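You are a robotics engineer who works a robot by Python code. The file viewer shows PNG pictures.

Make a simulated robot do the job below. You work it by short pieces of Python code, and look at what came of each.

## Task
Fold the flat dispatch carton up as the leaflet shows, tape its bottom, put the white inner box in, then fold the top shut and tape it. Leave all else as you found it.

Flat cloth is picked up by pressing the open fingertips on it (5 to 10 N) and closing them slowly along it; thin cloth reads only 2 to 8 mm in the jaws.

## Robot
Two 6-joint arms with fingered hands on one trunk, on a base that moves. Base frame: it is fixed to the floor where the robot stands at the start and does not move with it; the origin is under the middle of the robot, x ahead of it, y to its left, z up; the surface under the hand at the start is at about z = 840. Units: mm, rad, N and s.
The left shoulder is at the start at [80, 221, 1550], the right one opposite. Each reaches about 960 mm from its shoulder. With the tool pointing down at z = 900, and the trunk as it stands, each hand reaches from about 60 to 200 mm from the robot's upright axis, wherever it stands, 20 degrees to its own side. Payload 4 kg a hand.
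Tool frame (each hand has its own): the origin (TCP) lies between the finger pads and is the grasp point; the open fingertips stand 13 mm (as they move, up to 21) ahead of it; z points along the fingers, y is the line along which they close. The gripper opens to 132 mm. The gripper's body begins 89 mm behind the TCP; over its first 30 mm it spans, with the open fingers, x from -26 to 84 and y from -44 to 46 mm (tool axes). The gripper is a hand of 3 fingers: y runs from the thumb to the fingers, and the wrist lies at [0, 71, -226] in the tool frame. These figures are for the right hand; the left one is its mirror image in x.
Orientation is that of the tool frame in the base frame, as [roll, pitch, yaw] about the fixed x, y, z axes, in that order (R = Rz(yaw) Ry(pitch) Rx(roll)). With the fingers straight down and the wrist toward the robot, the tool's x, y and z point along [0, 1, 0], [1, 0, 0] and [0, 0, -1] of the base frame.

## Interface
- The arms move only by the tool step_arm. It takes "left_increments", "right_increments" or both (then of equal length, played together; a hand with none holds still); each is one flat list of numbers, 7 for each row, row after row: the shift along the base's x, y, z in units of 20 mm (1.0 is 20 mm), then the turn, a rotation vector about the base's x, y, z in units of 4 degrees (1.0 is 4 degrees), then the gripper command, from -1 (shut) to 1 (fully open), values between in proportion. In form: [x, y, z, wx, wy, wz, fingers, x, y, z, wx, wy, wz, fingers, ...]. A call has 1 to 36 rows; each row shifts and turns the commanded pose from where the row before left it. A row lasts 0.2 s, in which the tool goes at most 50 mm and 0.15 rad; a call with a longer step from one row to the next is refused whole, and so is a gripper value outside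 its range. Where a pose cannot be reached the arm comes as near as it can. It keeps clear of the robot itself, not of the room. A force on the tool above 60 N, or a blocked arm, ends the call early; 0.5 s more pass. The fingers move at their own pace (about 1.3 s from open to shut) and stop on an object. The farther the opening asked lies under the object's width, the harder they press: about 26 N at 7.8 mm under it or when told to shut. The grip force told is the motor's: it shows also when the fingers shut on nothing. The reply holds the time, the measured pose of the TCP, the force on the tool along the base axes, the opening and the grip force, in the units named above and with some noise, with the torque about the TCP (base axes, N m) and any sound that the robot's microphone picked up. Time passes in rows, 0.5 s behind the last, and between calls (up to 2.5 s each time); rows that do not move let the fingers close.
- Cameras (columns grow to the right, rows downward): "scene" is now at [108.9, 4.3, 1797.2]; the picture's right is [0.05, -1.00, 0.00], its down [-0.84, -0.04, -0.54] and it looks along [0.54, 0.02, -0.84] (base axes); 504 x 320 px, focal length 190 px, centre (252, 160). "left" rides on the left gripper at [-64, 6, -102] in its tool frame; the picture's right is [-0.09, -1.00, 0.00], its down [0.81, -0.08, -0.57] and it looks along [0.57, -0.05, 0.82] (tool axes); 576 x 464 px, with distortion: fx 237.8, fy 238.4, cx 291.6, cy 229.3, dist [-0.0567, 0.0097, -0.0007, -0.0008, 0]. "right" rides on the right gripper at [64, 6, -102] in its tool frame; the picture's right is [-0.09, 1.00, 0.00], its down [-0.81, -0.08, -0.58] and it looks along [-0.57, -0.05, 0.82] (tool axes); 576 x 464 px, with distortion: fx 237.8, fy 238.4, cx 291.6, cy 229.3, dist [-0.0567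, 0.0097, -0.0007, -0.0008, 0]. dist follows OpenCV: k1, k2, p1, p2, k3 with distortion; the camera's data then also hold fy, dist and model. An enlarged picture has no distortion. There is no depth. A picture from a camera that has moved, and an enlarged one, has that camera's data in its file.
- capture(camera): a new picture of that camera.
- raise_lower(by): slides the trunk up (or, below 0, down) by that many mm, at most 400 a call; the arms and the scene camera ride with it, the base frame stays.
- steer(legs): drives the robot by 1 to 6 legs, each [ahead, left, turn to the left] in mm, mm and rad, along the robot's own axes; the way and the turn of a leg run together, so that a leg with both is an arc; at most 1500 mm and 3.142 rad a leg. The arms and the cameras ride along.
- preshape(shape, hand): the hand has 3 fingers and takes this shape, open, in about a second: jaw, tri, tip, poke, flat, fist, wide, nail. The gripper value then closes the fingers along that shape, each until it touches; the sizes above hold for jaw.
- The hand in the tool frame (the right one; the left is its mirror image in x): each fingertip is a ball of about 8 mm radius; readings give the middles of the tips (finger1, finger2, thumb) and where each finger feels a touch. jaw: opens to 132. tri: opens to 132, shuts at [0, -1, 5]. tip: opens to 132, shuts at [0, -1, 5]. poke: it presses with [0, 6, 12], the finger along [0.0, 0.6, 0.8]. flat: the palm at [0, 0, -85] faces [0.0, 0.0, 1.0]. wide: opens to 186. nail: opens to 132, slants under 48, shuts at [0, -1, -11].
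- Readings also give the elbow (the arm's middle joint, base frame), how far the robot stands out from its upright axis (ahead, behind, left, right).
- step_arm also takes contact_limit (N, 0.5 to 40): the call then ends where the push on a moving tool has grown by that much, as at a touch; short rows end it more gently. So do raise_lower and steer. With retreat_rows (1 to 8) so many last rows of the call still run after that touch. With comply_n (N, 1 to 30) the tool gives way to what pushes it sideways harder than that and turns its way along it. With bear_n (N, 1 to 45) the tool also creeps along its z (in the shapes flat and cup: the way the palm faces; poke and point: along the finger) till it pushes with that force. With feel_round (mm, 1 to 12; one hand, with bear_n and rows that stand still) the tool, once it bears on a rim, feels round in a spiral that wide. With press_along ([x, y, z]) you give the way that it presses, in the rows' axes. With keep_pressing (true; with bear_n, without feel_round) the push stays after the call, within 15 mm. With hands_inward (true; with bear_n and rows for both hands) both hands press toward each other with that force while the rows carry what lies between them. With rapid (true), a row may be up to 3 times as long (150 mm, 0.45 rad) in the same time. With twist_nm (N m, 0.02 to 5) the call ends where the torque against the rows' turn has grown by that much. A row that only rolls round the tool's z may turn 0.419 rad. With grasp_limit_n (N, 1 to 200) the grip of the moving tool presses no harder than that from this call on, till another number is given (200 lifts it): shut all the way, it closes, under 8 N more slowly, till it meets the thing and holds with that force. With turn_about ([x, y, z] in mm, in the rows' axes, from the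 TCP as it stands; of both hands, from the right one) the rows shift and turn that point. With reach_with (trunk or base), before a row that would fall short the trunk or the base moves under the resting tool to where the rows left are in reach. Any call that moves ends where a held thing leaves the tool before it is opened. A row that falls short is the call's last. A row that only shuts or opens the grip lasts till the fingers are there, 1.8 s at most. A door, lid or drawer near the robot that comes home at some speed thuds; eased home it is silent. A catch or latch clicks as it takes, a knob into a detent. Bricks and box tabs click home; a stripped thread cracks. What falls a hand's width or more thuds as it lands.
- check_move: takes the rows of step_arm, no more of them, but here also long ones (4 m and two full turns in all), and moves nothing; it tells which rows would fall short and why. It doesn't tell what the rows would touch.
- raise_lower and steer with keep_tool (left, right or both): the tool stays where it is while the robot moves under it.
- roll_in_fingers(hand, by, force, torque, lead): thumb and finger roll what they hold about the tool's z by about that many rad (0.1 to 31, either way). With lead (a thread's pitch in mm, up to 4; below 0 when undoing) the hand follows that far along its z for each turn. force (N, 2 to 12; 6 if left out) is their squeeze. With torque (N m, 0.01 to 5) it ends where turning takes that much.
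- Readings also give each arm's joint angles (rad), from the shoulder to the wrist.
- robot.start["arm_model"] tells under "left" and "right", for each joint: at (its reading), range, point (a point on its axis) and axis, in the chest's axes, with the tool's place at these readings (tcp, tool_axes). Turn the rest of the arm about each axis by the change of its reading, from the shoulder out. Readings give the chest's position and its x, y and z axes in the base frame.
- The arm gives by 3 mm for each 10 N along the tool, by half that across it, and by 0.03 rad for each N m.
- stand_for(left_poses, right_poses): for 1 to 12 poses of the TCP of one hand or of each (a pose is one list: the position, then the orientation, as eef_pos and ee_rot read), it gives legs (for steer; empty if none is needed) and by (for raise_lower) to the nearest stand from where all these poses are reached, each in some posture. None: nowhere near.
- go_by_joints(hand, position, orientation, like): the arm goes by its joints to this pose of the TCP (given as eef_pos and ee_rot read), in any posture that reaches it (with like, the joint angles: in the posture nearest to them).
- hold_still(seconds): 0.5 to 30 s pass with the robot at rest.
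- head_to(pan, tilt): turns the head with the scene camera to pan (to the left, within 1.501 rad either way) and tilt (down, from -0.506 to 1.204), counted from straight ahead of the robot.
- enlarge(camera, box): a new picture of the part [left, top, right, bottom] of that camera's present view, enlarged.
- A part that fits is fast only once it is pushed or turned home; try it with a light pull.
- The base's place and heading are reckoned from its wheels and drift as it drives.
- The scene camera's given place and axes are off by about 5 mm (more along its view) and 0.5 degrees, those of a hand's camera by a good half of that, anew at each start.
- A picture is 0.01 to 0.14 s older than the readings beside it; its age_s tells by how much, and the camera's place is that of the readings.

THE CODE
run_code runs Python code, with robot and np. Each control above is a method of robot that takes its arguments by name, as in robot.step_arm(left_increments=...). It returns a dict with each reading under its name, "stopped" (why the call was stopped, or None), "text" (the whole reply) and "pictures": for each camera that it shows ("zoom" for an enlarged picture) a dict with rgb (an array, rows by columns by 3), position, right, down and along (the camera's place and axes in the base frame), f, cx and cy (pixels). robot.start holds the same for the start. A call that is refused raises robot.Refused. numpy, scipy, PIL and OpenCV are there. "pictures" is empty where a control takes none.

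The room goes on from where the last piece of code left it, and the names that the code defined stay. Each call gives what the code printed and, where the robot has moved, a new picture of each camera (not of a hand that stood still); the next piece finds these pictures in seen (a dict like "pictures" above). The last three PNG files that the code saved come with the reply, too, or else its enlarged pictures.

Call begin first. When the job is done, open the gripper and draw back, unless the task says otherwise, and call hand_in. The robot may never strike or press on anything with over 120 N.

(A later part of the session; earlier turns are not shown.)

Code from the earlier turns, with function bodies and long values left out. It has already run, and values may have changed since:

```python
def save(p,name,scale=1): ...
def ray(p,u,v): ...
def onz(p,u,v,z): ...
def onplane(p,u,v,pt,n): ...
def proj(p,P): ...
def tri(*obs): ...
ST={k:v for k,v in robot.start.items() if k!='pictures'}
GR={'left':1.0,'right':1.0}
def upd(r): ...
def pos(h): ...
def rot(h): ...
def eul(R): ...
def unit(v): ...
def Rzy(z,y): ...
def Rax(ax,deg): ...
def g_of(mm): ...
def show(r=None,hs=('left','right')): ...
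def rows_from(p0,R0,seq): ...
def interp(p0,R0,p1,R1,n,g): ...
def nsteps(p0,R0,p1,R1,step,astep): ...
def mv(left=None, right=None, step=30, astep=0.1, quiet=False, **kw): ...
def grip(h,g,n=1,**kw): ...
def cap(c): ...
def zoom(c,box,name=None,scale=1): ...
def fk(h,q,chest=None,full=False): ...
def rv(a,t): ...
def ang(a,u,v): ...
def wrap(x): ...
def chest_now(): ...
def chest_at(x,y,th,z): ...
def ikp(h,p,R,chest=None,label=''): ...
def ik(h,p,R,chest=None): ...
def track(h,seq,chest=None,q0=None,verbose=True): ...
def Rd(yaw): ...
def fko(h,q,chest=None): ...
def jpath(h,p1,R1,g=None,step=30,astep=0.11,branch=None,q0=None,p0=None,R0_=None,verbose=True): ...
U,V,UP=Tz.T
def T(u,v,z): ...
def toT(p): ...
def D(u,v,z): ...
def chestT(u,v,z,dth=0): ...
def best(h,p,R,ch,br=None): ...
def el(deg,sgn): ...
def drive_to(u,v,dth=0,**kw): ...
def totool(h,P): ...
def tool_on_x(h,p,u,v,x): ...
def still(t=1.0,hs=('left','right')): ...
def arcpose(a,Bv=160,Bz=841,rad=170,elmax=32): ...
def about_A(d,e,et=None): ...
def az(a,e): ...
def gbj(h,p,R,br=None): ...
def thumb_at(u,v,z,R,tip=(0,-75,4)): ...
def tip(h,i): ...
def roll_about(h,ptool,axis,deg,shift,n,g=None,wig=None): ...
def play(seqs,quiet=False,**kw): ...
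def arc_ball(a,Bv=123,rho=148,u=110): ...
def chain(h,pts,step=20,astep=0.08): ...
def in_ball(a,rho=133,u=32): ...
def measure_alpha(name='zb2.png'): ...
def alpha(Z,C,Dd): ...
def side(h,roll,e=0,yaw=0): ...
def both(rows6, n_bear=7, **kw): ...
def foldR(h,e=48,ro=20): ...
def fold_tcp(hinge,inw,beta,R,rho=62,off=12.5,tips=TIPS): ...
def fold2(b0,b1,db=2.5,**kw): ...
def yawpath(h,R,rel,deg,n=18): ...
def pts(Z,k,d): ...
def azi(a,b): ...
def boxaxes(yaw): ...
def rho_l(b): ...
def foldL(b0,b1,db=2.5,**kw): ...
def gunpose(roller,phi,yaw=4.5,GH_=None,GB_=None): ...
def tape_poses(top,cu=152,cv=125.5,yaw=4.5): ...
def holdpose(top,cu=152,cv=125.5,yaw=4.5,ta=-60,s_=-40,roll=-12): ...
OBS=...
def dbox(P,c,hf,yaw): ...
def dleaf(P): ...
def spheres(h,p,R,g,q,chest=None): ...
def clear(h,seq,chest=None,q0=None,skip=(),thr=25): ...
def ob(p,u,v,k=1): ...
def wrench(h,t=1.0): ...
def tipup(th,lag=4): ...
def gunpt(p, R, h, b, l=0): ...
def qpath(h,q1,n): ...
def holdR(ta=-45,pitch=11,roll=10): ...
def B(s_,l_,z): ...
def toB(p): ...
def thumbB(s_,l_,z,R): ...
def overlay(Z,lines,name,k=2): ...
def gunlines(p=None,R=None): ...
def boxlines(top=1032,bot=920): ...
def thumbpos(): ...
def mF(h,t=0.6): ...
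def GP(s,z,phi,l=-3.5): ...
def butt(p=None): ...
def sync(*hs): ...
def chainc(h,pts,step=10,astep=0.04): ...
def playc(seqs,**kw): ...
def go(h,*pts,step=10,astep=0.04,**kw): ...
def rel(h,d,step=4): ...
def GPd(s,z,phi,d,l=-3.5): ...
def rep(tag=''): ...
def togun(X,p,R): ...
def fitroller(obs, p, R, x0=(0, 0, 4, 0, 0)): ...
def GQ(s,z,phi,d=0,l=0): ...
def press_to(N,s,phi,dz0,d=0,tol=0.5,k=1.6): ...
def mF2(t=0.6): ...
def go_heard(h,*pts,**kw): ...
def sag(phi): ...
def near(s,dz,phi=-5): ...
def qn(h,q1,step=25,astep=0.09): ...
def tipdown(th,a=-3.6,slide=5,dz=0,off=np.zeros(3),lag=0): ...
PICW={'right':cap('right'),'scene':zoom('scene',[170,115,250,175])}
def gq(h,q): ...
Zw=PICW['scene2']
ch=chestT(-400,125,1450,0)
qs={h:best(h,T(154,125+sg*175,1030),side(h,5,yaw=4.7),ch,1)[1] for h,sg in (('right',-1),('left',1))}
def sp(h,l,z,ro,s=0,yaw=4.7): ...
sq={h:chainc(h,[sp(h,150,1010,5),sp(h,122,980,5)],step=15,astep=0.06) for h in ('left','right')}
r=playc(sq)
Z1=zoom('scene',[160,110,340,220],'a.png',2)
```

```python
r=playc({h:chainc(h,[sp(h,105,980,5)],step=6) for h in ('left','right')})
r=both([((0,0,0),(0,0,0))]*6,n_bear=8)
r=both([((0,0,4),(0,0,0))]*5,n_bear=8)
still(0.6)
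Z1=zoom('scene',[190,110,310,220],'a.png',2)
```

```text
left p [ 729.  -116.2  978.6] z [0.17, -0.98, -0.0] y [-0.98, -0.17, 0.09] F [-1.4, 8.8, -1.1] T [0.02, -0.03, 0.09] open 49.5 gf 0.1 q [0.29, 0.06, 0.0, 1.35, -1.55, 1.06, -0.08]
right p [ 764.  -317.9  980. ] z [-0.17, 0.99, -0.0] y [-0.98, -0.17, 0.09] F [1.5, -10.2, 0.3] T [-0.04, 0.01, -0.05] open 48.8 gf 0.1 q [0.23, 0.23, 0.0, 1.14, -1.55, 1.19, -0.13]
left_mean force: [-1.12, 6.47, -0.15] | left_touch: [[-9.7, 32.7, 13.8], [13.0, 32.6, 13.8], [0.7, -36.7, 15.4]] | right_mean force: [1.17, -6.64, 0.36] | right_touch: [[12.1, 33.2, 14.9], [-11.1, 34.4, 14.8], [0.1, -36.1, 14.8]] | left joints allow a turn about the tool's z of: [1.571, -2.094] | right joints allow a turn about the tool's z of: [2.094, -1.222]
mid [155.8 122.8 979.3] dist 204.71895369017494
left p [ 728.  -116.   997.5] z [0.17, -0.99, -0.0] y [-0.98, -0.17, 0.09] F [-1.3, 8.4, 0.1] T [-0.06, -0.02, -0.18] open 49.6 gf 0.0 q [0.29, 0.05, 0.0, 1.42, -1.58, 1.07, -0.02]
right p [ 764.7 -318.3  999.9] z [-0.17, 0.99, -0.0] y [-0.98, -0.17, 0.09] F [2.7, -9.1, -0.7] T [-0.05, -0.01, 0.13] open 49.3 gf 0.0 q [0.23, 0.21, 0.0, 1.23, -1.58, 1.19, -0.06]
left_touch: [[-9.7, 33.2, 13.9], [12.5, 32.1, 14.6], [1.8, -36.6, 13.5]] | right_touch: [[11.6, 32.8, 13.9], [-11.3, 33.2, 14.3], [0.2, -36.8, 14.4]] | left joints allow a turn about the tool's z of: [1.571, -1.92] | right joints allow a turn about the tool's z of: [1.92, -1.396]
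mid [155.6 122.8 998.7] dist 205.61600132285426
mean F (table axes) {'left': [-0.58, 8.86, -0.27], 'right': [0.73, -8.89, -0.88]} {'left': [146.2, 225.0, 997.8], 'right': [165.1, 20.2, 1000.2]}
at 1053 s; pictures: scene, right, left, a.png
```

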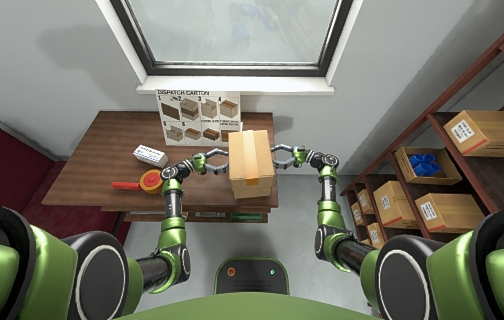

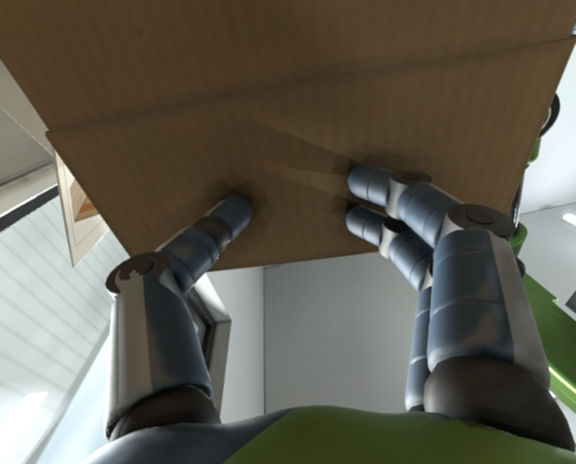

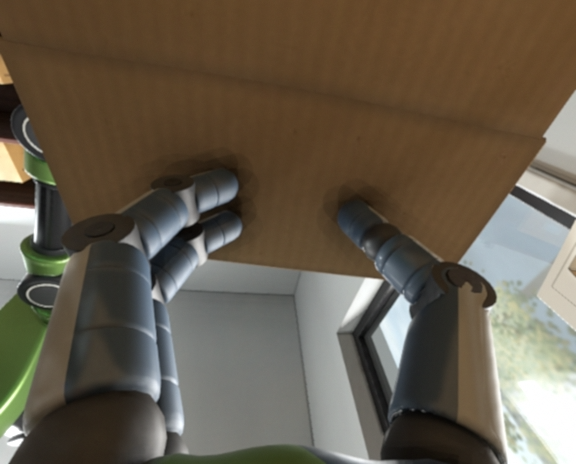

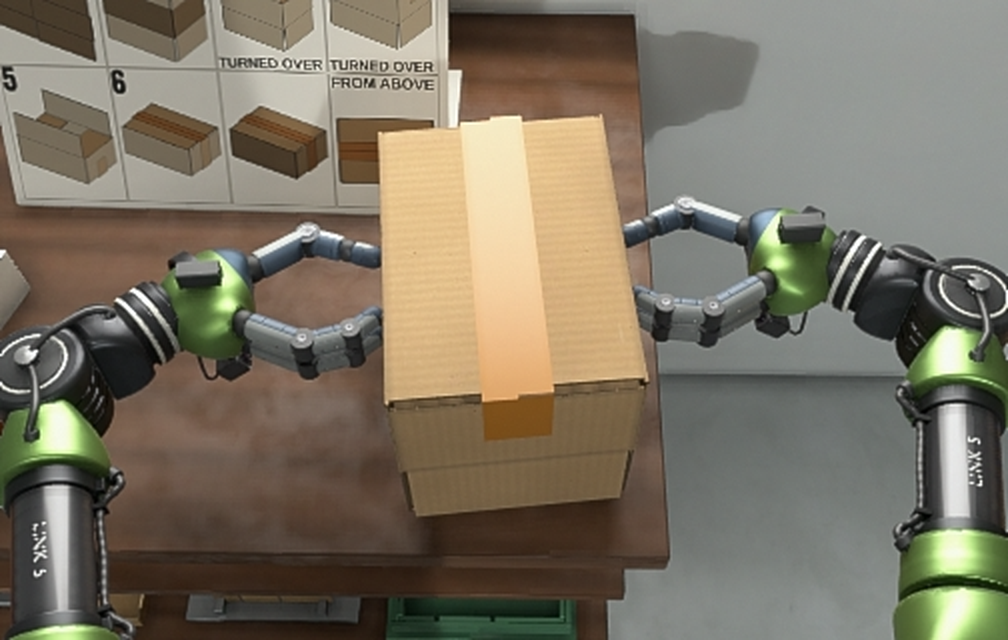

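```python
r=both([(UP*3,-UP*4.9/4)]*4,n_bear=8)
zc=lambda th:840+16+123.5*np.sin(np.radians(th))+140*np.cos(np.radians(th))
z=((pos('left')+pos('right'))/2)[2];rows=[]
for th in np.arange(3.75,90.1,3.75):
    z1=max(zc(th),z) if th<20 else zc(th);rows.append((UP*(z1-z)+U*28/24,V*3.75));z=z1
r=both(rows[:12],n_bear=8)
Z1=zoom('scene',[190,100,310,210],'a.png',2)
if not r['stopped']: r=both(rows[12:],n_bear=8)
still(0.6)
Z1=zoom('scene',[190,100,310,210],'b.png',2)
```

```text
left p [ 736.2 -114.5 1009.1] z [0.09, -1.0, -0.0] y [-0.99, -0.08, 0.08] F [1.0, 8.2, 0.1] T [-0.04, 0.04, 0.09] open 52.3 gf 0.0 q [0.28, 0.12, 0.0, 1.37, -1.6, 1.14, 0.0]
right p [ 753.4 -319.7 1012.1] z [-0.09, 1.0, -0.01] y [-0.99, -0.08, 0.09] F [-1.7, -6.7, -0.1] T [-0.02, -0.04, 0.26] open 45.1 gf 0.1 q [0.23, 0.12, 0.0, 1.38, -1.61, 1.11, 0.02]
left_touch: [-, [14.6, 34.5, 15.4], [2.4, -38.5, 14.4]] | right_touch: [[10.1, 29.2, 12.8], [-12.8, 29.2, 13.7], -] | left joints allow a turn about the tool's z of: [1.571, -1.92] | right joints allow a turn about the tool's z of: [1.92, -1.571]
mid [ 154.1  122.9 1010.6] dist 205.94144798947102
left p [ 750.5 -113.8 1040.5] z [0.08, -1.0, 0.0] y [-0.64, -0.05, 0.77] F [-0.1, 7.7, -0.5] T [0.04, -0.01, 0.05] open 47.4 gf 0.1 q [0.26, 0.21, 0.0, 1.49, -2.12, 1.43, 0.97]
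right p [ 770.4 -318.1 1042.5] z [-0.08, 1.0, -0.01] y [-0.64, -0.05, 0.77] F [1.0, -8.2, -0.4] T [-0.12, -0.04, -0.04] open 51.7 gf 0.0 q [0.21, 0.21, 0.0, 1.5, -2.13, 1.4, 1.0]
left_touch: [[-11.5, 31.6, 13.3], [12.4, 31.0, 14.1], [0.0, -34.9, 14.1]] | right_touch: [[12.2, 32.8, 13.4], -, [0.0, -39.1, 14.1]] | left joints allow a turn about the tool's z of: [2.443, -1.047] | right joints allow a turn about the tool's z of: [1.047, -2.443]
mid [ 169.8  122.7 1041.5] dist 205.27664260699513
left p [ 765.  -111.1  979.7] z [0.09, -1.0, 0.01] y [0.09, 0.01, 1.0] F [-1.4, 8.5, -1.2] T [0.11, 0.0, 0.06] open 47.8 gf 0.7 q [0.23, 0.41, 0.0, 1.06, -2.3, 1.73, 1.42]
right p [ 785.6 -316.6  980.1] z [-0.09, 1.0, -0.01] y [0.09, 0.02, 1.0] F [0.2, -7.6, -0.3] T [0.04, 0.0, 0.04] open 50.0 gf 0.1 q [0.18, 0.43, 0.0, 1.05, -2.31, 1.71, 1.44]
left_touch: [[-11.7, 32.1, 14.0], [11.0, 31.1, 13.8], [-0.5, -35.9, 14.2]] | right_touch: [[10.5, 32.0, 13.6], -, [-0.4, -36.7, 13.5]] | left joints allow a turn about the tool's z of: [2.618, -0.698] | right joints allow a turn about the tool's z of: [0.873, -2.618]
mid [184.8 123.5 979.9] dist 206.53031254515648
mean F (table axes) {'left': [0.32, 7.97, -1.25], 'right': [0.02, -8.23, -0.37]} {'left': [183.2, 227.0, 979.3], 'right': [186.1, 20.5, 979.8]}
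at 1061 s; pictures: scene, right, left, a.png, b.png
```

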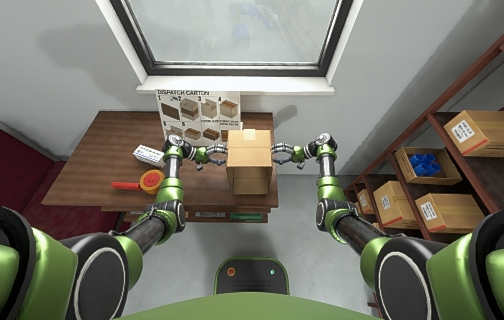

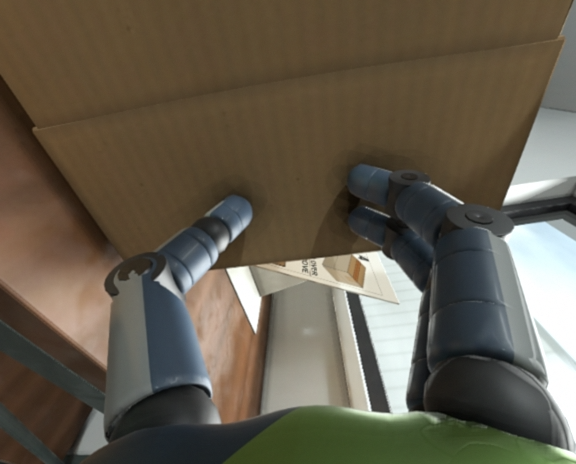

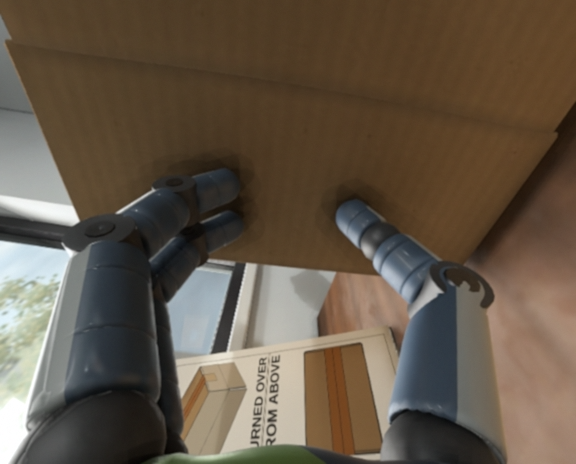

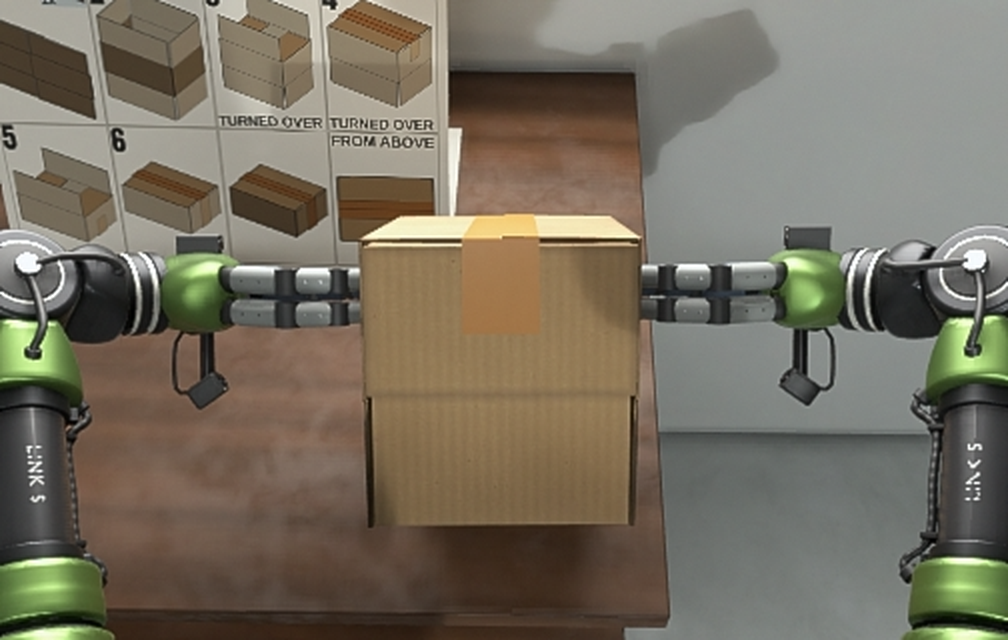

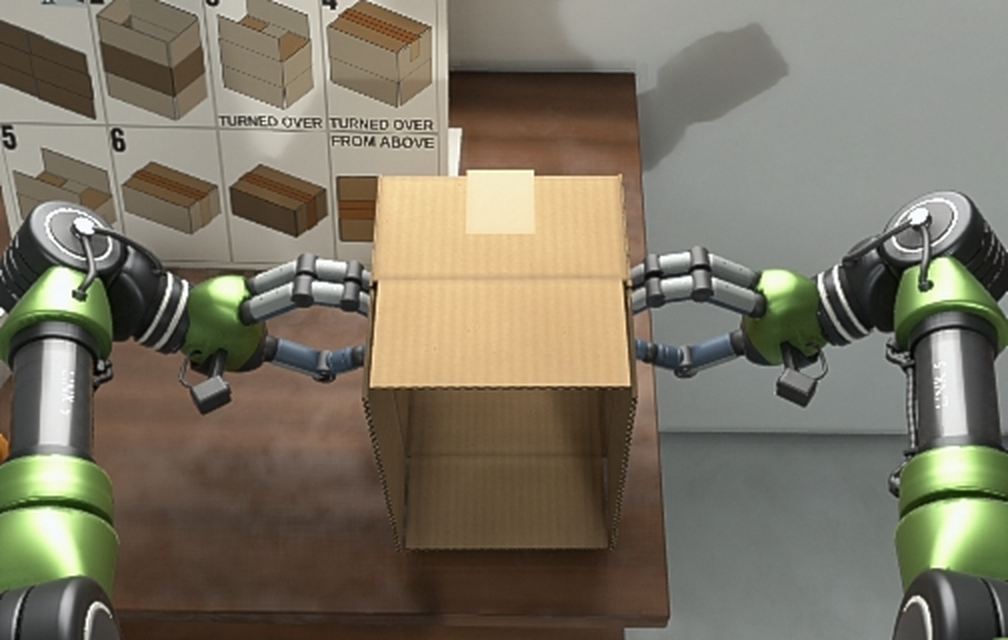

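```python
def bothq(rows6,n_bear=8):
    fl=lambda h:[float(x) for s_,w in rows6 for x in list(np.array(s_,float)/20)+list(np.array(w,float)/4)+[GR[h]]]
    mid=(pos('left')-pos('right'))/2
    r=upd(robot.step_arm(left_increments=fl('left'),right_increments=fl('right'),hands_inward=True,bear_n=n_bear,turn_about=[float(x) for x in mid]))
    if r['stopped'] or 'heard' in r['text'] or 'out of reach' in r['text']: print(r['stopped'],[l for l in r['text'].split('\n') if 'heard' in l or 'reach' in l])
    return r
Z3=np.zeros(3)
def setdown(first,maxn=10,step=1.5,thr=0.3):
    bothq([(-UP*first/4,Z3)]*4)
    for k in range(maxn):
        r=bothq([(-UP*step,Z3)]+[(Z3,Z3)]*4);fz=r['left_mean force'][2]+r['right_mean force'][2]
        print(round(((pos('left')+pos('right'))/2)[2],1),round(fz,2))
        if fz>thr:break
setdown(9)
Z1=zoom('scene',[200,120,300,210],'a.png',2)
```

```text
968.3 -1.43
966.6 0.54
at 1065 s; pictures: scene, right, left, a.png
```

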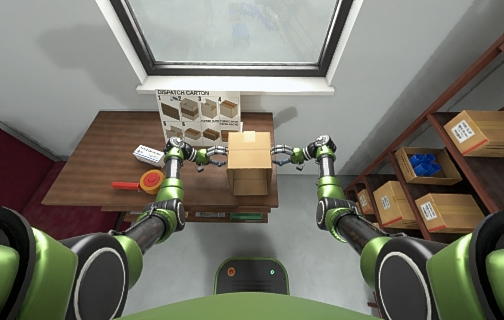

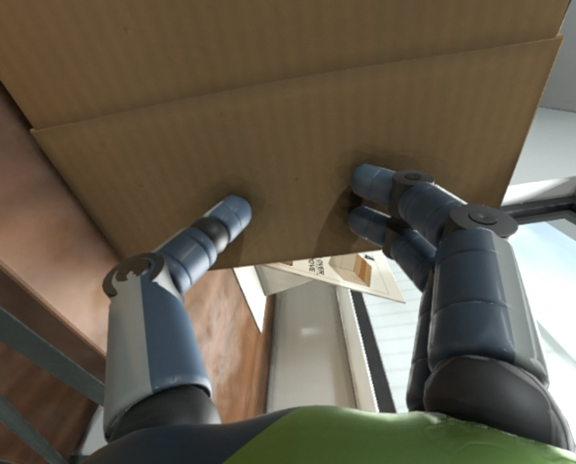

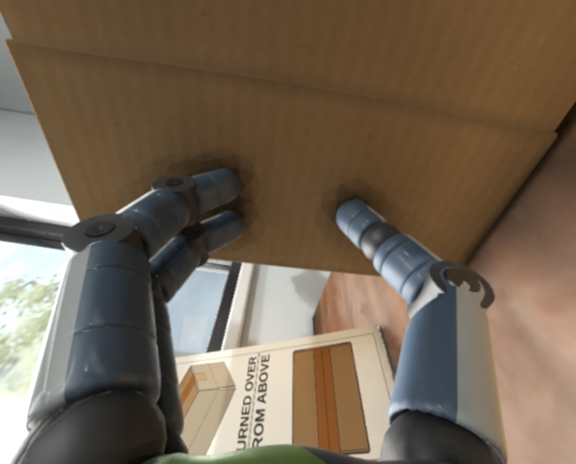

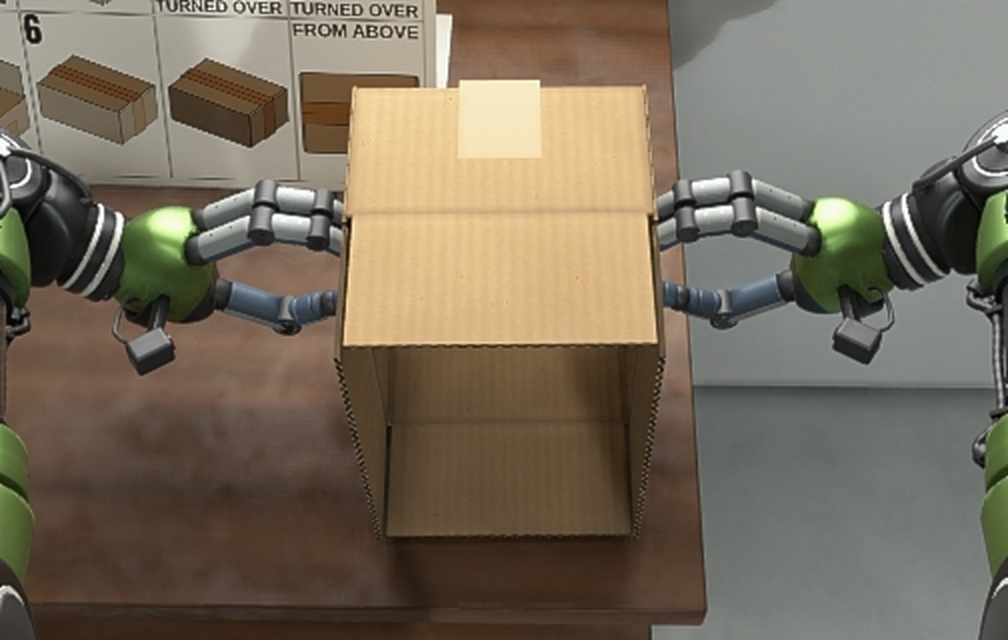

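```python
r=bothq([(-UP*1.5,Z3)]+[(Z3,Z3)]*4);print(r['left_mean force'],r['right_mean force'],toT((pos('left')+pos('right'))/2))
sync()
r=playc({'left':chainc('left',[(pos('left')+V*8,None),(pos('left')+V*32,None)],step=5),'right':chainc('right',[(pos('right')-V*8,None),(pos('right')-V*32,None)],step=5)})
sq={h:chainc(h,[(T(165,123.5+sg*132,968),side(h,0),g_of(30))],step=15,astep=0.12) for h,sg in (('left',1),('right',-1))}
OBS['carton']=((138,123.5,963),(96,88,124),0)
for h in sq: clear(h,sq[h])
r=playc(sq);show(r)
Z1=zoom('scene',[200,120,300,210],'a.png',2)
```

```text
[-0.6, 8.02, 0.62] [0.09, -7.66, 1.75] [183.9 122.4 967.2]
left clearance {('roller', 'wrist'): (18, 13)}
right clearance ok
left p [744.7 -84.9 966.2] z [0.09, -1.0, -0.01] y [-1.0, -0.09, 0.0] F [0.8, -0.1, 0.2] T [-0.03, -0.01, 0.0] open 29.3 gf 0.1 q [0.34, 0.21, 0.0, 1.11, -1.48, 1.21, -0.27]
right p [ 768.  -341.6  966.9] z [-0.09, 1.0, 0.0] y [-1.0, -0.09, -0.0] F [-0.1, 0.8, -1.6] T [-0.02, 0.02, -0.01] open 28.6 gf 0.0 q [0.28, 0.22, 0.0, 1.1, -1.46, 1.18, -0.28]
left joints allow a turn about the tool's z of: [1.047, -2.094] | right joints allow a turn about the tool's z of: [2.269, -1.047]
at 1072 s; pictures: scene, right, left, a.png
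```

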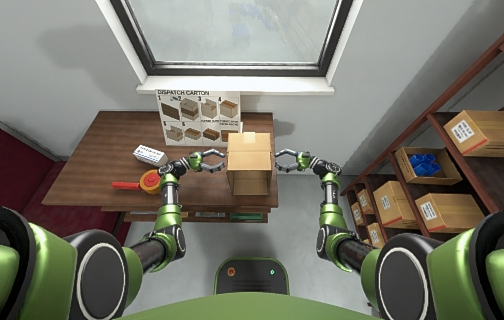

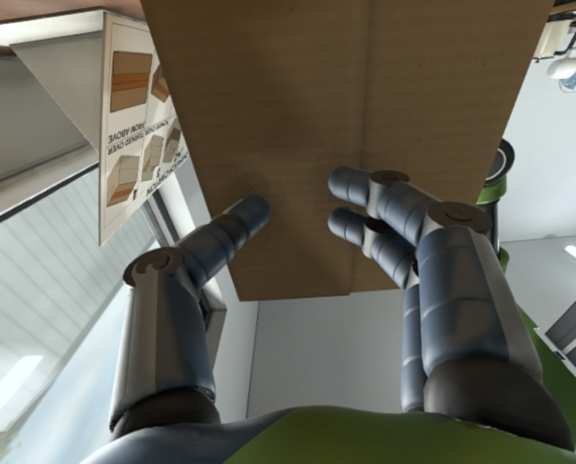

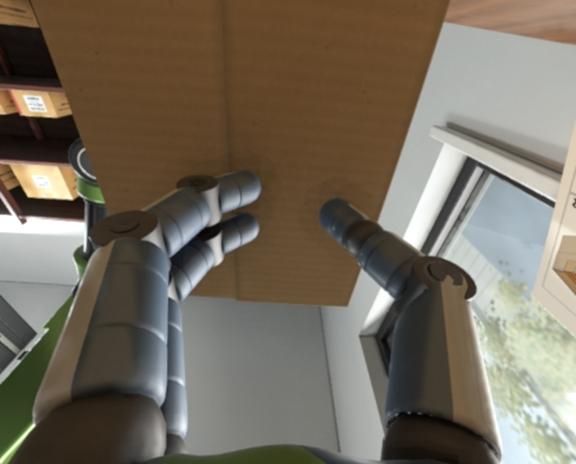

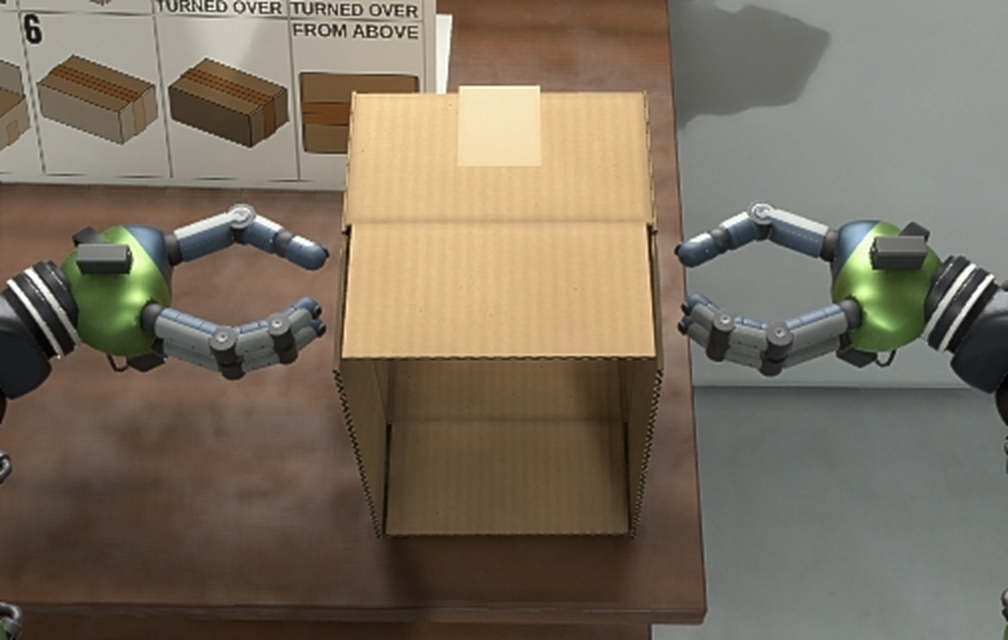

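```python
pl,pr=cap('left'),cap('right')
for n,uv in (('top taped corner',(348,306)),('top crease',(238,301)),('crease low',(223,5)),('taped low',(447,5))): print('L',n,toT(onplane(pl,*uv,T(0,123+86.5,0),V)))
for n,uv in (('top taped corner',(241,301)),('top crease',(350,294)),('crease low',(371,5)),('taped low',(143,5))): print('R',n,toT(onplane(pr,*uv,T(0,123-86.5,0),V)))
pts(Z1,2,{'FL':((352,93),1087),'FR':((646,92),1087),'creaseL':((345,231),1087),'creaseR':((655,231),1087),'botflapL':((388,533),844),'botflapR':((630,533),844)});
```

```text
L top taped corner [ 232.7  209.5 1090.3]
L top crease [ 126.1  209.5 1091.4]
L crease low [125.7 209.5 881. ]
L taped low [230.5 209.5 869.9]
R top taped corner [ 224.1   36.5 1078.9]
R top crease [ 123.3   36.5 1078.2]
R crease low [122.8  36.5 882.2]
R taped low [225.6  36.5 872.2]
FL [ 226.2  209.7 1087. ]
FR [ 225.3   35.9 1087. ]
creaseL [ 126.8  207.9 1087. ]
creaseR [ 125.2   37.  1087. ]
botflapL [ 49.  200.6 844. ]
botflapR [ 47.5  38.  844. ]
at 1072 s; pictures: none, as the robot has not moved
```

```python
r=playc({h:chainc(h,[(T(162,123+sg*118,965),side(h,0),g_of(26)),(T(162,123+sg*105,965),side(h,0),g_of(26))],step=5) for h,sg in (('left',1),('right',-1))})
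r=both([(Z3,Z3)]*6,n_bear=8)
r=both([(UP*4,Z3)]*4,n_bear=8)
zc=lambda th:840+15+67*np.sin(np.radians(th))+124*np.cos(np.radians(th))
z=((pos('left')+pos('right'))/2)[2];rows=[]
for th in np.arange(3.75,90.1,3.75):
    z1=max(zc(th),z) if th<20 else zc(th);rows.append((UP*(z1-z)-U*4/24,V*3.75));z=z1
r=both(rows[:12],n_bear=8)
Z1=zoom('scene',[190,110,310,220],'a.png',2)
```

```text
left p [ 744.3 -111.6  963.7] z [0.09, -1.0, -0.0] y [-1.0, -0.09, 0.0] F [-0.6, 8.7, -0.7] T [-0.04, 0.03, 0.15] open 25.9 gf 0.1 q [0.28, 0.18, 0.0, 1.14, -1.46, 1.15, -0.28]
right p [ 762.8 -317.7  964.5] z [-0.09, 1.0, -0.0] y [-1.0, -0.09, -0.0] F [1.2, -7.7, 0.3] T [-0.07, 0.02, -0.11] open 25.2 gf 0.0 q [0.23, 0.19, 0.0, 1.13, -1.45, 1.13, -0.29]
left_mean force: [-0.43, 7.23, -0.23] | left_touch: [[-7.4, 19.8, 14.6], -, [4.0, -24.6, 15.0]] | right_mean force: [0.5, -7.43, -0.47] | right_touch: [[14.3, 20.1, 15.2], -, [2.6, -23.0, 14.5]] | left joints allow a turn about the tool's z of: [1.047, -2.269] | right joints allow a turn about the tool's z of: [2.269, -1.047]
mid [163.  124.6 964.1] dist 206.9301814622507
left p [ 745.7 -113.7  980.3] z [0.09, -1.0, -0.0] y [-1.0, -0.09, 0.0] F [0.4, 7.1, 0.6] T [-0.02, 0.01, 0.15] open 26.3 gf 0.0 q [0.28, 0.17, 0.0, 1.2, -1.48, 1.15, -0.22]
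right p [ 763.5 -317.5  980.4] z [-0.09, 1.0, -0.0] y [-1.0, -0.09, -0.0] F [0.2, -6.9, -1.5] T [-0.12, -0.03, 0.01] open 27.3 gf 0.0 q [0.23, 0.18, 0.0, 1.2, -1.47, 1.13, -0.23]
left_touch: [[-6.9, 20.2, 14.4], [16.6, 20.5, 13.5], [4.1, -24.2, 15.2]] | right_touch: [[13.4, 19.0, 14.0], -, [3.2, -24.3, 14.1]] | left joints allow a turn about the tool's z of: [1.222, -2.094] | right joints allow a turn about the tool's z of: [2.094, -1.222]
mid [164.  123.6 980.4] dist 204.57587834346455
left p [ 741.9 -113.2  989. ] z [0.09, -1.0, 0.0] y [-0.7, -0.06, 0.71] F [-1.4, 7.7, 0.8] T [-0.13, -0.03, -0.05] open 24.8 gf 0.1 q [0.27, 0.18, 0.0, 1.36, -2.05, 1.31, 0.75]
right p [ 760.3 -316.9  990.1] z [-0.09, 1.0, -0.0] y [-0.71, -0.06, 0.7] F [1.1, -7.7, -2.2] T [-0.19, 0.0, -0.1] open 24.6 gf 0.1 q [0.22, 0.18, 0.0, 1.36, -2.05, 1.28, 0.77]
left_touch: [[-7.6, 17.1, 12.9], [14.4, 16.5, 13.0], -] | right_touch: [-, -, [4.6, -19.1, 12.2]] | left joints allow a turn about the tool's z of: [2.094, -1.222] | right joints allow a turn about the tool's z of: [1.396, -2.094]
mid [160.6 124.4 989.6] dist 204.5322957383503
at 1080 s; pictures: scene, right, left, a.png
```

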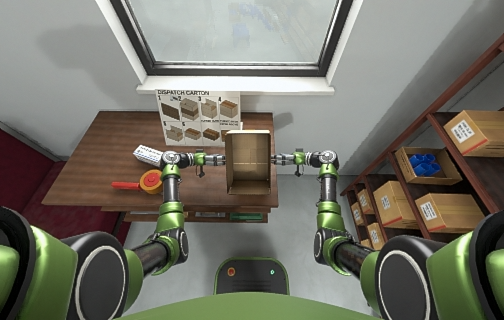

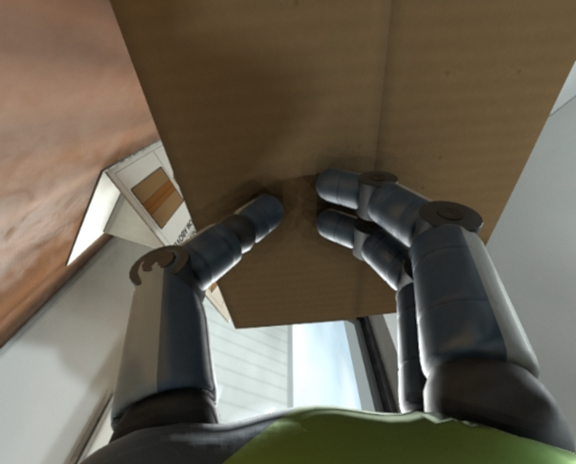

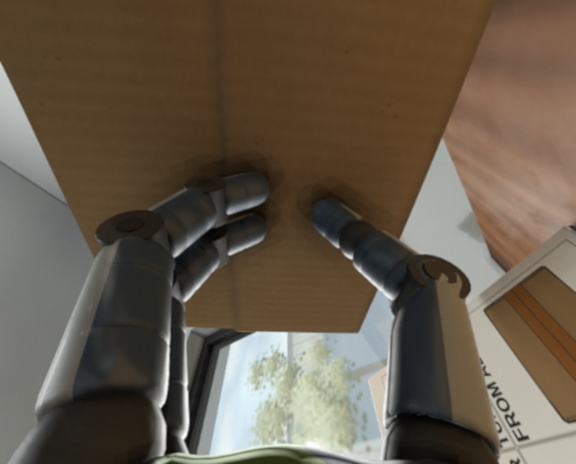

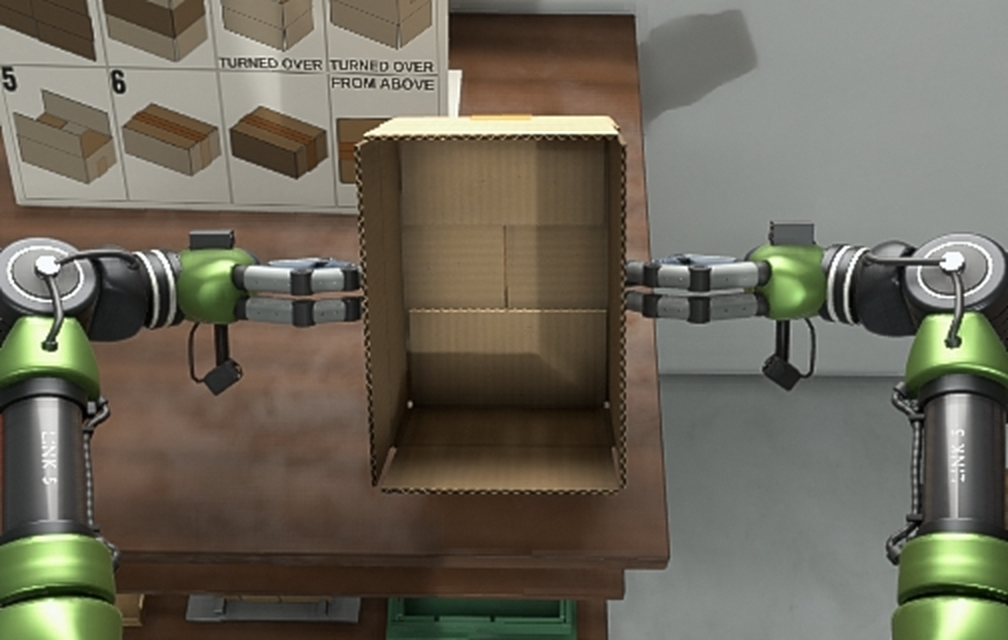

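```python
r=both(rows[12:],n_bear=8)
pl,pr=cap('left'),cap('right');save(pl,'a.png',2)
print(ST['left_touch'],ST['right_touch'])
```

```text
left p [ 739.4 -111.7  922.5] z [0.09, -1.0, -0.0] y [0.0, -0.0, 1.0] F [-0.1, 7.3, 0.4] T [-0.01, 0.01, 0.12] open 27.5 gf 0.0 q [0.25, 0.36, 0.0, 0.97, -2.3, 1.59, 1.24]
right p [ 756.8 -316.5  921.2] z [-0.08, 1.0, -0.0] y [-0.0, 0.0, 1.0] F [0.4, -8.1, -1.9] T [-0.23, -0.02, 0.05] open 27.1 gf 0.1 q [0.2, 0.36, 0.0, 0.97, -2.29, 1.56, 1.26]
left_touch: [-, [12.2, 22.7, 14.0], [1.7, -24.5, 14.8]] | right_touch: [-, -, [1.8, -24.2, 13.3]] | left joints allow a turn about the tool's z of: [2.094, -0.698] | right joints allow a turn about the tool's z of: [0.698, -2.094]
mid [157.6 125.6 921.9] dist 205.54194219185536
[None, [12.2, 22.7, 14.0], [1.7, -24.5, 14.8]] [None, None, [1.8, -24.2, 13.3]]
at 1083 s; pictures: scene, right, left, a.png
```

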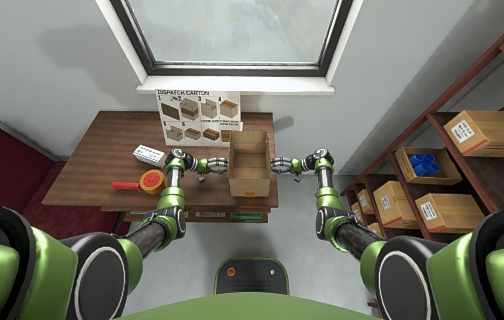

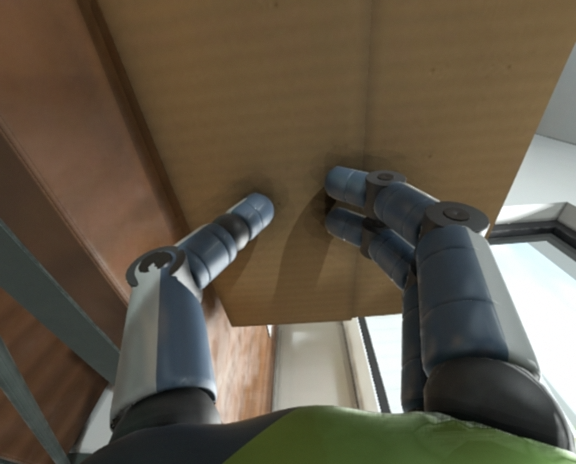

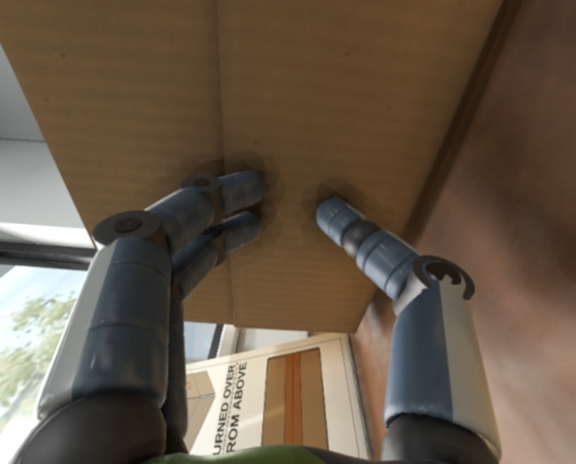

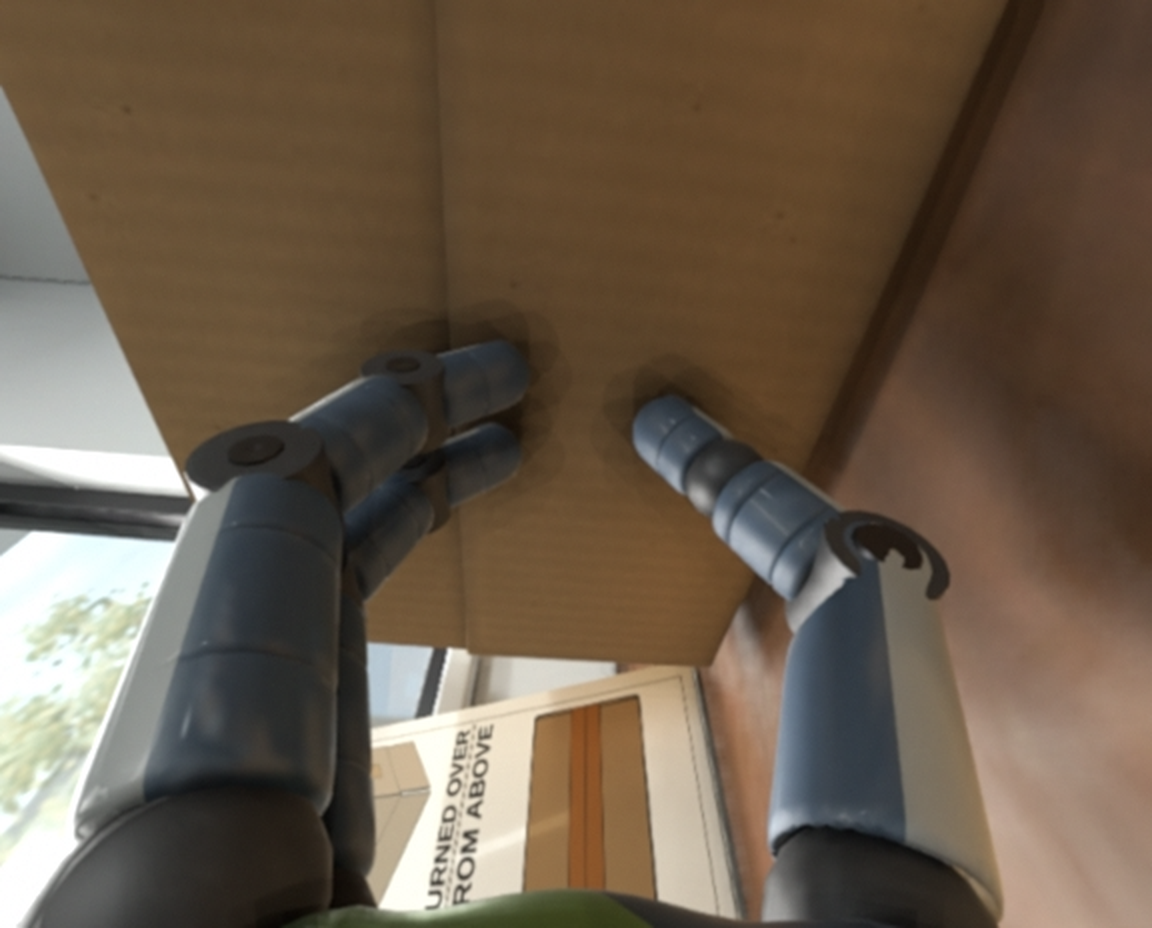

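```python
setdown(9,maxn=7,thr=0.6)
sync()
r=playc({'left':chainc('left',[(pos('left')+V*8+UP*1,None),(pos('left')+V*30+UP*15,None)],step=5),'right':chainc('right',[(pos('right')-V*8+UP*1,None),(pos('right')-V*30+UP*15,None)],step=5)})
r=playc({h:chainc(h,[(T(158,125+sg*160,1020),side(h,60),g_of(26))],step=20,astep=0.1) for h,sg in (('left',1),('right',-1))});show(r)
Z1=zoom('scene',[205,120,295,210],'a.png',2)
```

```text
911.6 -0.96
909.8 -0.6
909.2 3.01
left p [ 735.4  -56.9 1018.2] z [0.09, -1.0, 0.0] y [-0.49, -0.04, 0.87] F [0.4, -0.3, 0.5] T [0.03, -0.02, 0.0] open 26.4 gf 0.0 q [0.38, 0.26, 0.0, 1.38, -2.16, 1.59, 1.0]
right p [ 763.  -371.1 1019. ] z [-0.09, 1.0, -0.01] y [-0.5, -0.04, 0.87] F [0.2, -0.5, 0.1] T [-0.04, 0.0, 0.01] open 25.6 gf 0.1 q [0.32, 0.25, 0.0, 1.39, -2.17, 1.56, 1.02]
left joints allow a turn about the tool's z of: [2.443, -0.698] | right joints allow a turn about the tool's z of: [0.698, -2.443]
at 1093 s; pictures: scene, right, left, a.png
```

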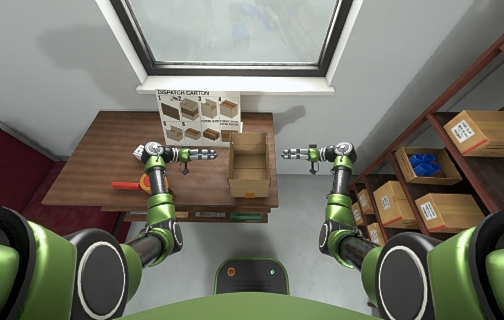

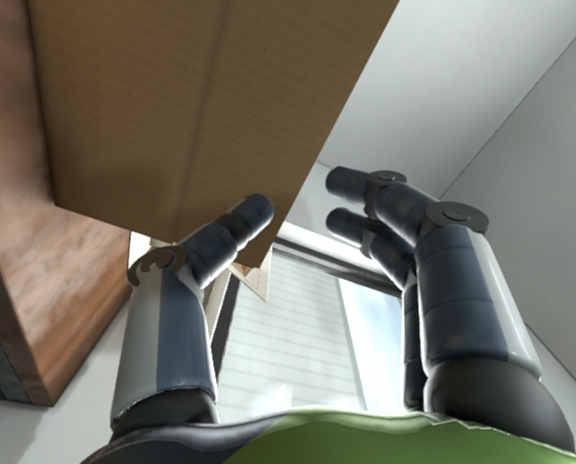

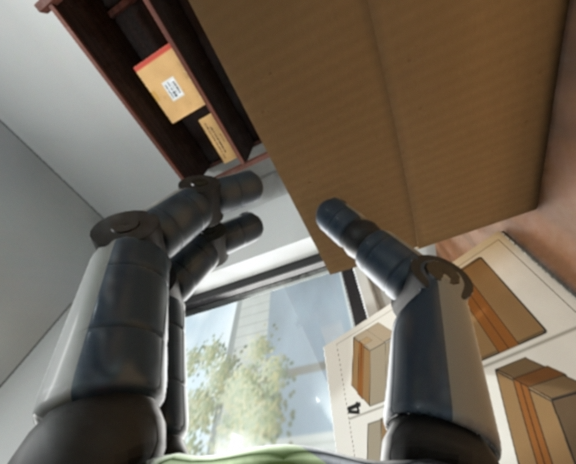

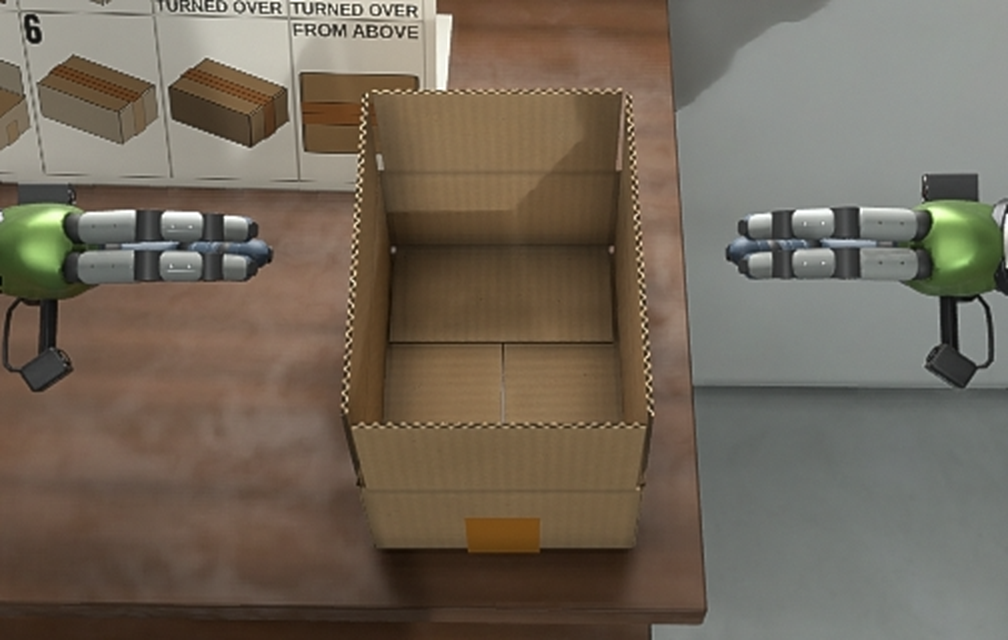

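```python
o=pts(Z1,2,{'botNL':((378,547),840),'botNR':((634,547),840),'topFL':((365,92),1027),'topFR':((630,92),1027),'topNL':((351,425),1024),'topNR':((647,425),1024),'longNL':((344,410),1030),'longNR':((652,410),1030)})
print(toT(onplane(Z1,500/2,490/2,T(35,0,0),U)),toT(onplane(Z1,500/2,425/2,T(35,0,0),U)),toT(onplane(Z1,500/2,518/2,T(35,0,0),U)))
for n,tp,bt in (('NR',(592,441),(605,499)),('NL',(346,358),(371,419)),('FR',(638,361),(651,416))):
    b_=onz(Zw,bt[0]/2,bt[1]/2,840);zs=np.arange(880,940,0.5);e=[np.linalg.norm(proj(Zw,np.r_[b_[:2],z])[0]*2-np.array(tp)) for z in zs];print(n,zs[np.argmin(e)],min(e))
wy=D(-0.936,0.352,0)
Rp=Rzy(-UP,wy);Rpl=Rzy(-UP,V)
PPs=[(T(255,641,890),Rp),(T(255,641,980),Rp),(T(200,450,1110),Rax(UP,-30)@Rp),(T(158,125,1110),Rpl),(T(158,125,898),Rpl)]
for bu,bv in ((-400,125),(-400,200),(-400,280),(-450,280)):
    for cz in (1450,1520,1576):
        ch=chestT(bu,bv,cz,0);print(bu,bv,cz,[[float(round(best('left',*P,ch,br)[0],2)) for P in PPs] for br in (1,-1)])
```

```text
botNL [ 40.8 207.4 840. ]
botNR [ 39.2  35.6 840. ]
topFL [ 278.7  210.5 1027. ]
topFR [ 277.    38.5 1027. ]
topNL [  39.5  206.2 1024. ]
topNR [  38.    41.8 1024. ]
longNL [  45.8  209.8 1030. ]
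longNR [  44.2   39.1 1030. ]
[ 35.  124.4 944.5] [  35.   123.4 1031.5] [ 35.  124.8 901.5]
NR 902.0 3.9385790043264377
NL 902.5 2.9549305411215787
FR 897.5 0.14408759291951725
-400 125 1450 [[0.32, 0.27, 0.1, 0.07, 0.38], [0.82, 0.66, 0.1, 0.07, 0.5]]
-400 125 1520 [[0.23, 0.31, 0.23, 0.2, 0.4], [0.23, 0.83, 0.23, 0.2, 0.66]]
-400 125 1576 [[-9.0, 0.37, 0.35, 0.31, 0.44], [-9.0, 0.63, 0.35, 0.32, 0.81]]
-400 200 1450 [[0.26, 0.22, 0.14, 0.17, 0.35], [0.78, 0.64, 0.14, 0.17, 0.61]]
-400 200 1520 [[0.34, 0.24, 0.28, 0.31, 0.39], [0.76, 0.75, 0.28, 0.31, 0.78]]
-400 200 1576 [[-9.0, 0.29, 0.32, 0.34, 0.45], [-9.0, 0.85, 0.41, 0.42, 0.75]]
-400 280 1450 [[0.18, 0.14, 0.2, 0.29, 0.33], [0.62, 0.51, 0.2, 0.29, 0.75]]
-400 280 1520 [[0.24, 0.17, 0.25, 0.29, 0.39], [0.74, 0.59, 0.35, 0.43, 0.78]]
-400 280 1576 [[0.36, 0.21, 0.25, 0.3, -9.0], [0.64, 0.68, 0.48, 0.55, -9.0]]
-450 280 1450 [[0.19, 0.14, 0.25, 0.31, 0.36], [0.64, 0.52, 0.27, 0.35, 0.79]]
-450 280 1520 [[0.3, 0.18, 0.24, 0.31, -9.0], [0.6, 0.61, 0.41, 0.48, -9.0]]
-450 280 1576 [[-9.0, 0.23, 0.25, 0.32, -9.0], [-9.0, 0.71, 0.54, 0.6, -9.0]]
at 1093 s; pictures: none, as the robot has not moved
```

```python
BC=T(159,123,0);ba,bl=boxaxes(0.5)
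OBS['carton']=((159,123,935),(124,88,96),0.5);OBS['white']=((255.5,641,870),(29,74,31),-20.6)
playc({'right':chainc('right',[(T(100,-140,1060),side('right',60))],step=25),'left':chainc('left',[(T(158,300,1060),side('left',60))],step=25)})
r=upd(robot.raise_lower(by=1520-ST['chest position'][2]));r=drive_to(-400,200,0);sync()
sl=jpath('left',T(255,641,1000),Rp,g_of(92),branch=1);track('left',sl);clear('left',sl)
print([toT(x[0]).round() for x in sl[::3]])
```

```text
left p [ 725.2   43.7 1129.1] z [0.09, -1.0, 0.0] y [-0.49, -0.05, 0.87] F [-0.5, -0.7, 0.3] T [0.03, 0.0, 0.01] open 26.4 gf 0.1 q [0.41, 0.27, 0.0, 1.48, -2.15, 1.67, 1.07]
right p [ 713.  -395.5 1129.1] z [-0.1, 1.0, -0.0] y [-0.5, -0.05, 0.86] F [0.9, -0.2, 0.8] T [-0.03, 0.0, 0.02] open 25.6 gf 0.0 q [0.58, 0.24, 0.0, 1.52, -2.14, 1.83, 0.97]
[183.0, -187.4, 0.089]
left n 22 margin 0.24 q1 [0.45, 0.53, 0.0, 1.18, -2.62, 1.24, -0.86] tcp range [726.5  48.6 998.4] [ 800.2  307.8 1121.4] tips range [667.8  29.1 984.9] [ 881.1  330.4 1190.6]
left min margin 0.24 at 21/22 [0.45, 0.53, 0.0, 1.18, -2.62, 1.24, -0.86] jump 0.09 end [0.45, 0.53, 0.0, 1.18, -2.62, 1.24, -0.86]
left clearance ok
[array([ 159.,  389., 1121.]), array([ 165.,  407., 1097.]), array([ 174.,  431., 1070.]), array([ 185.,  463., 1045.]), array([ 199.,  500., 1023.]), array([ 216.,  544., 1007.]), array([234., 591., 999.]), array([ 255.,  641., 1000.])]
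at 1098 s; pictures: scene, right, left
```

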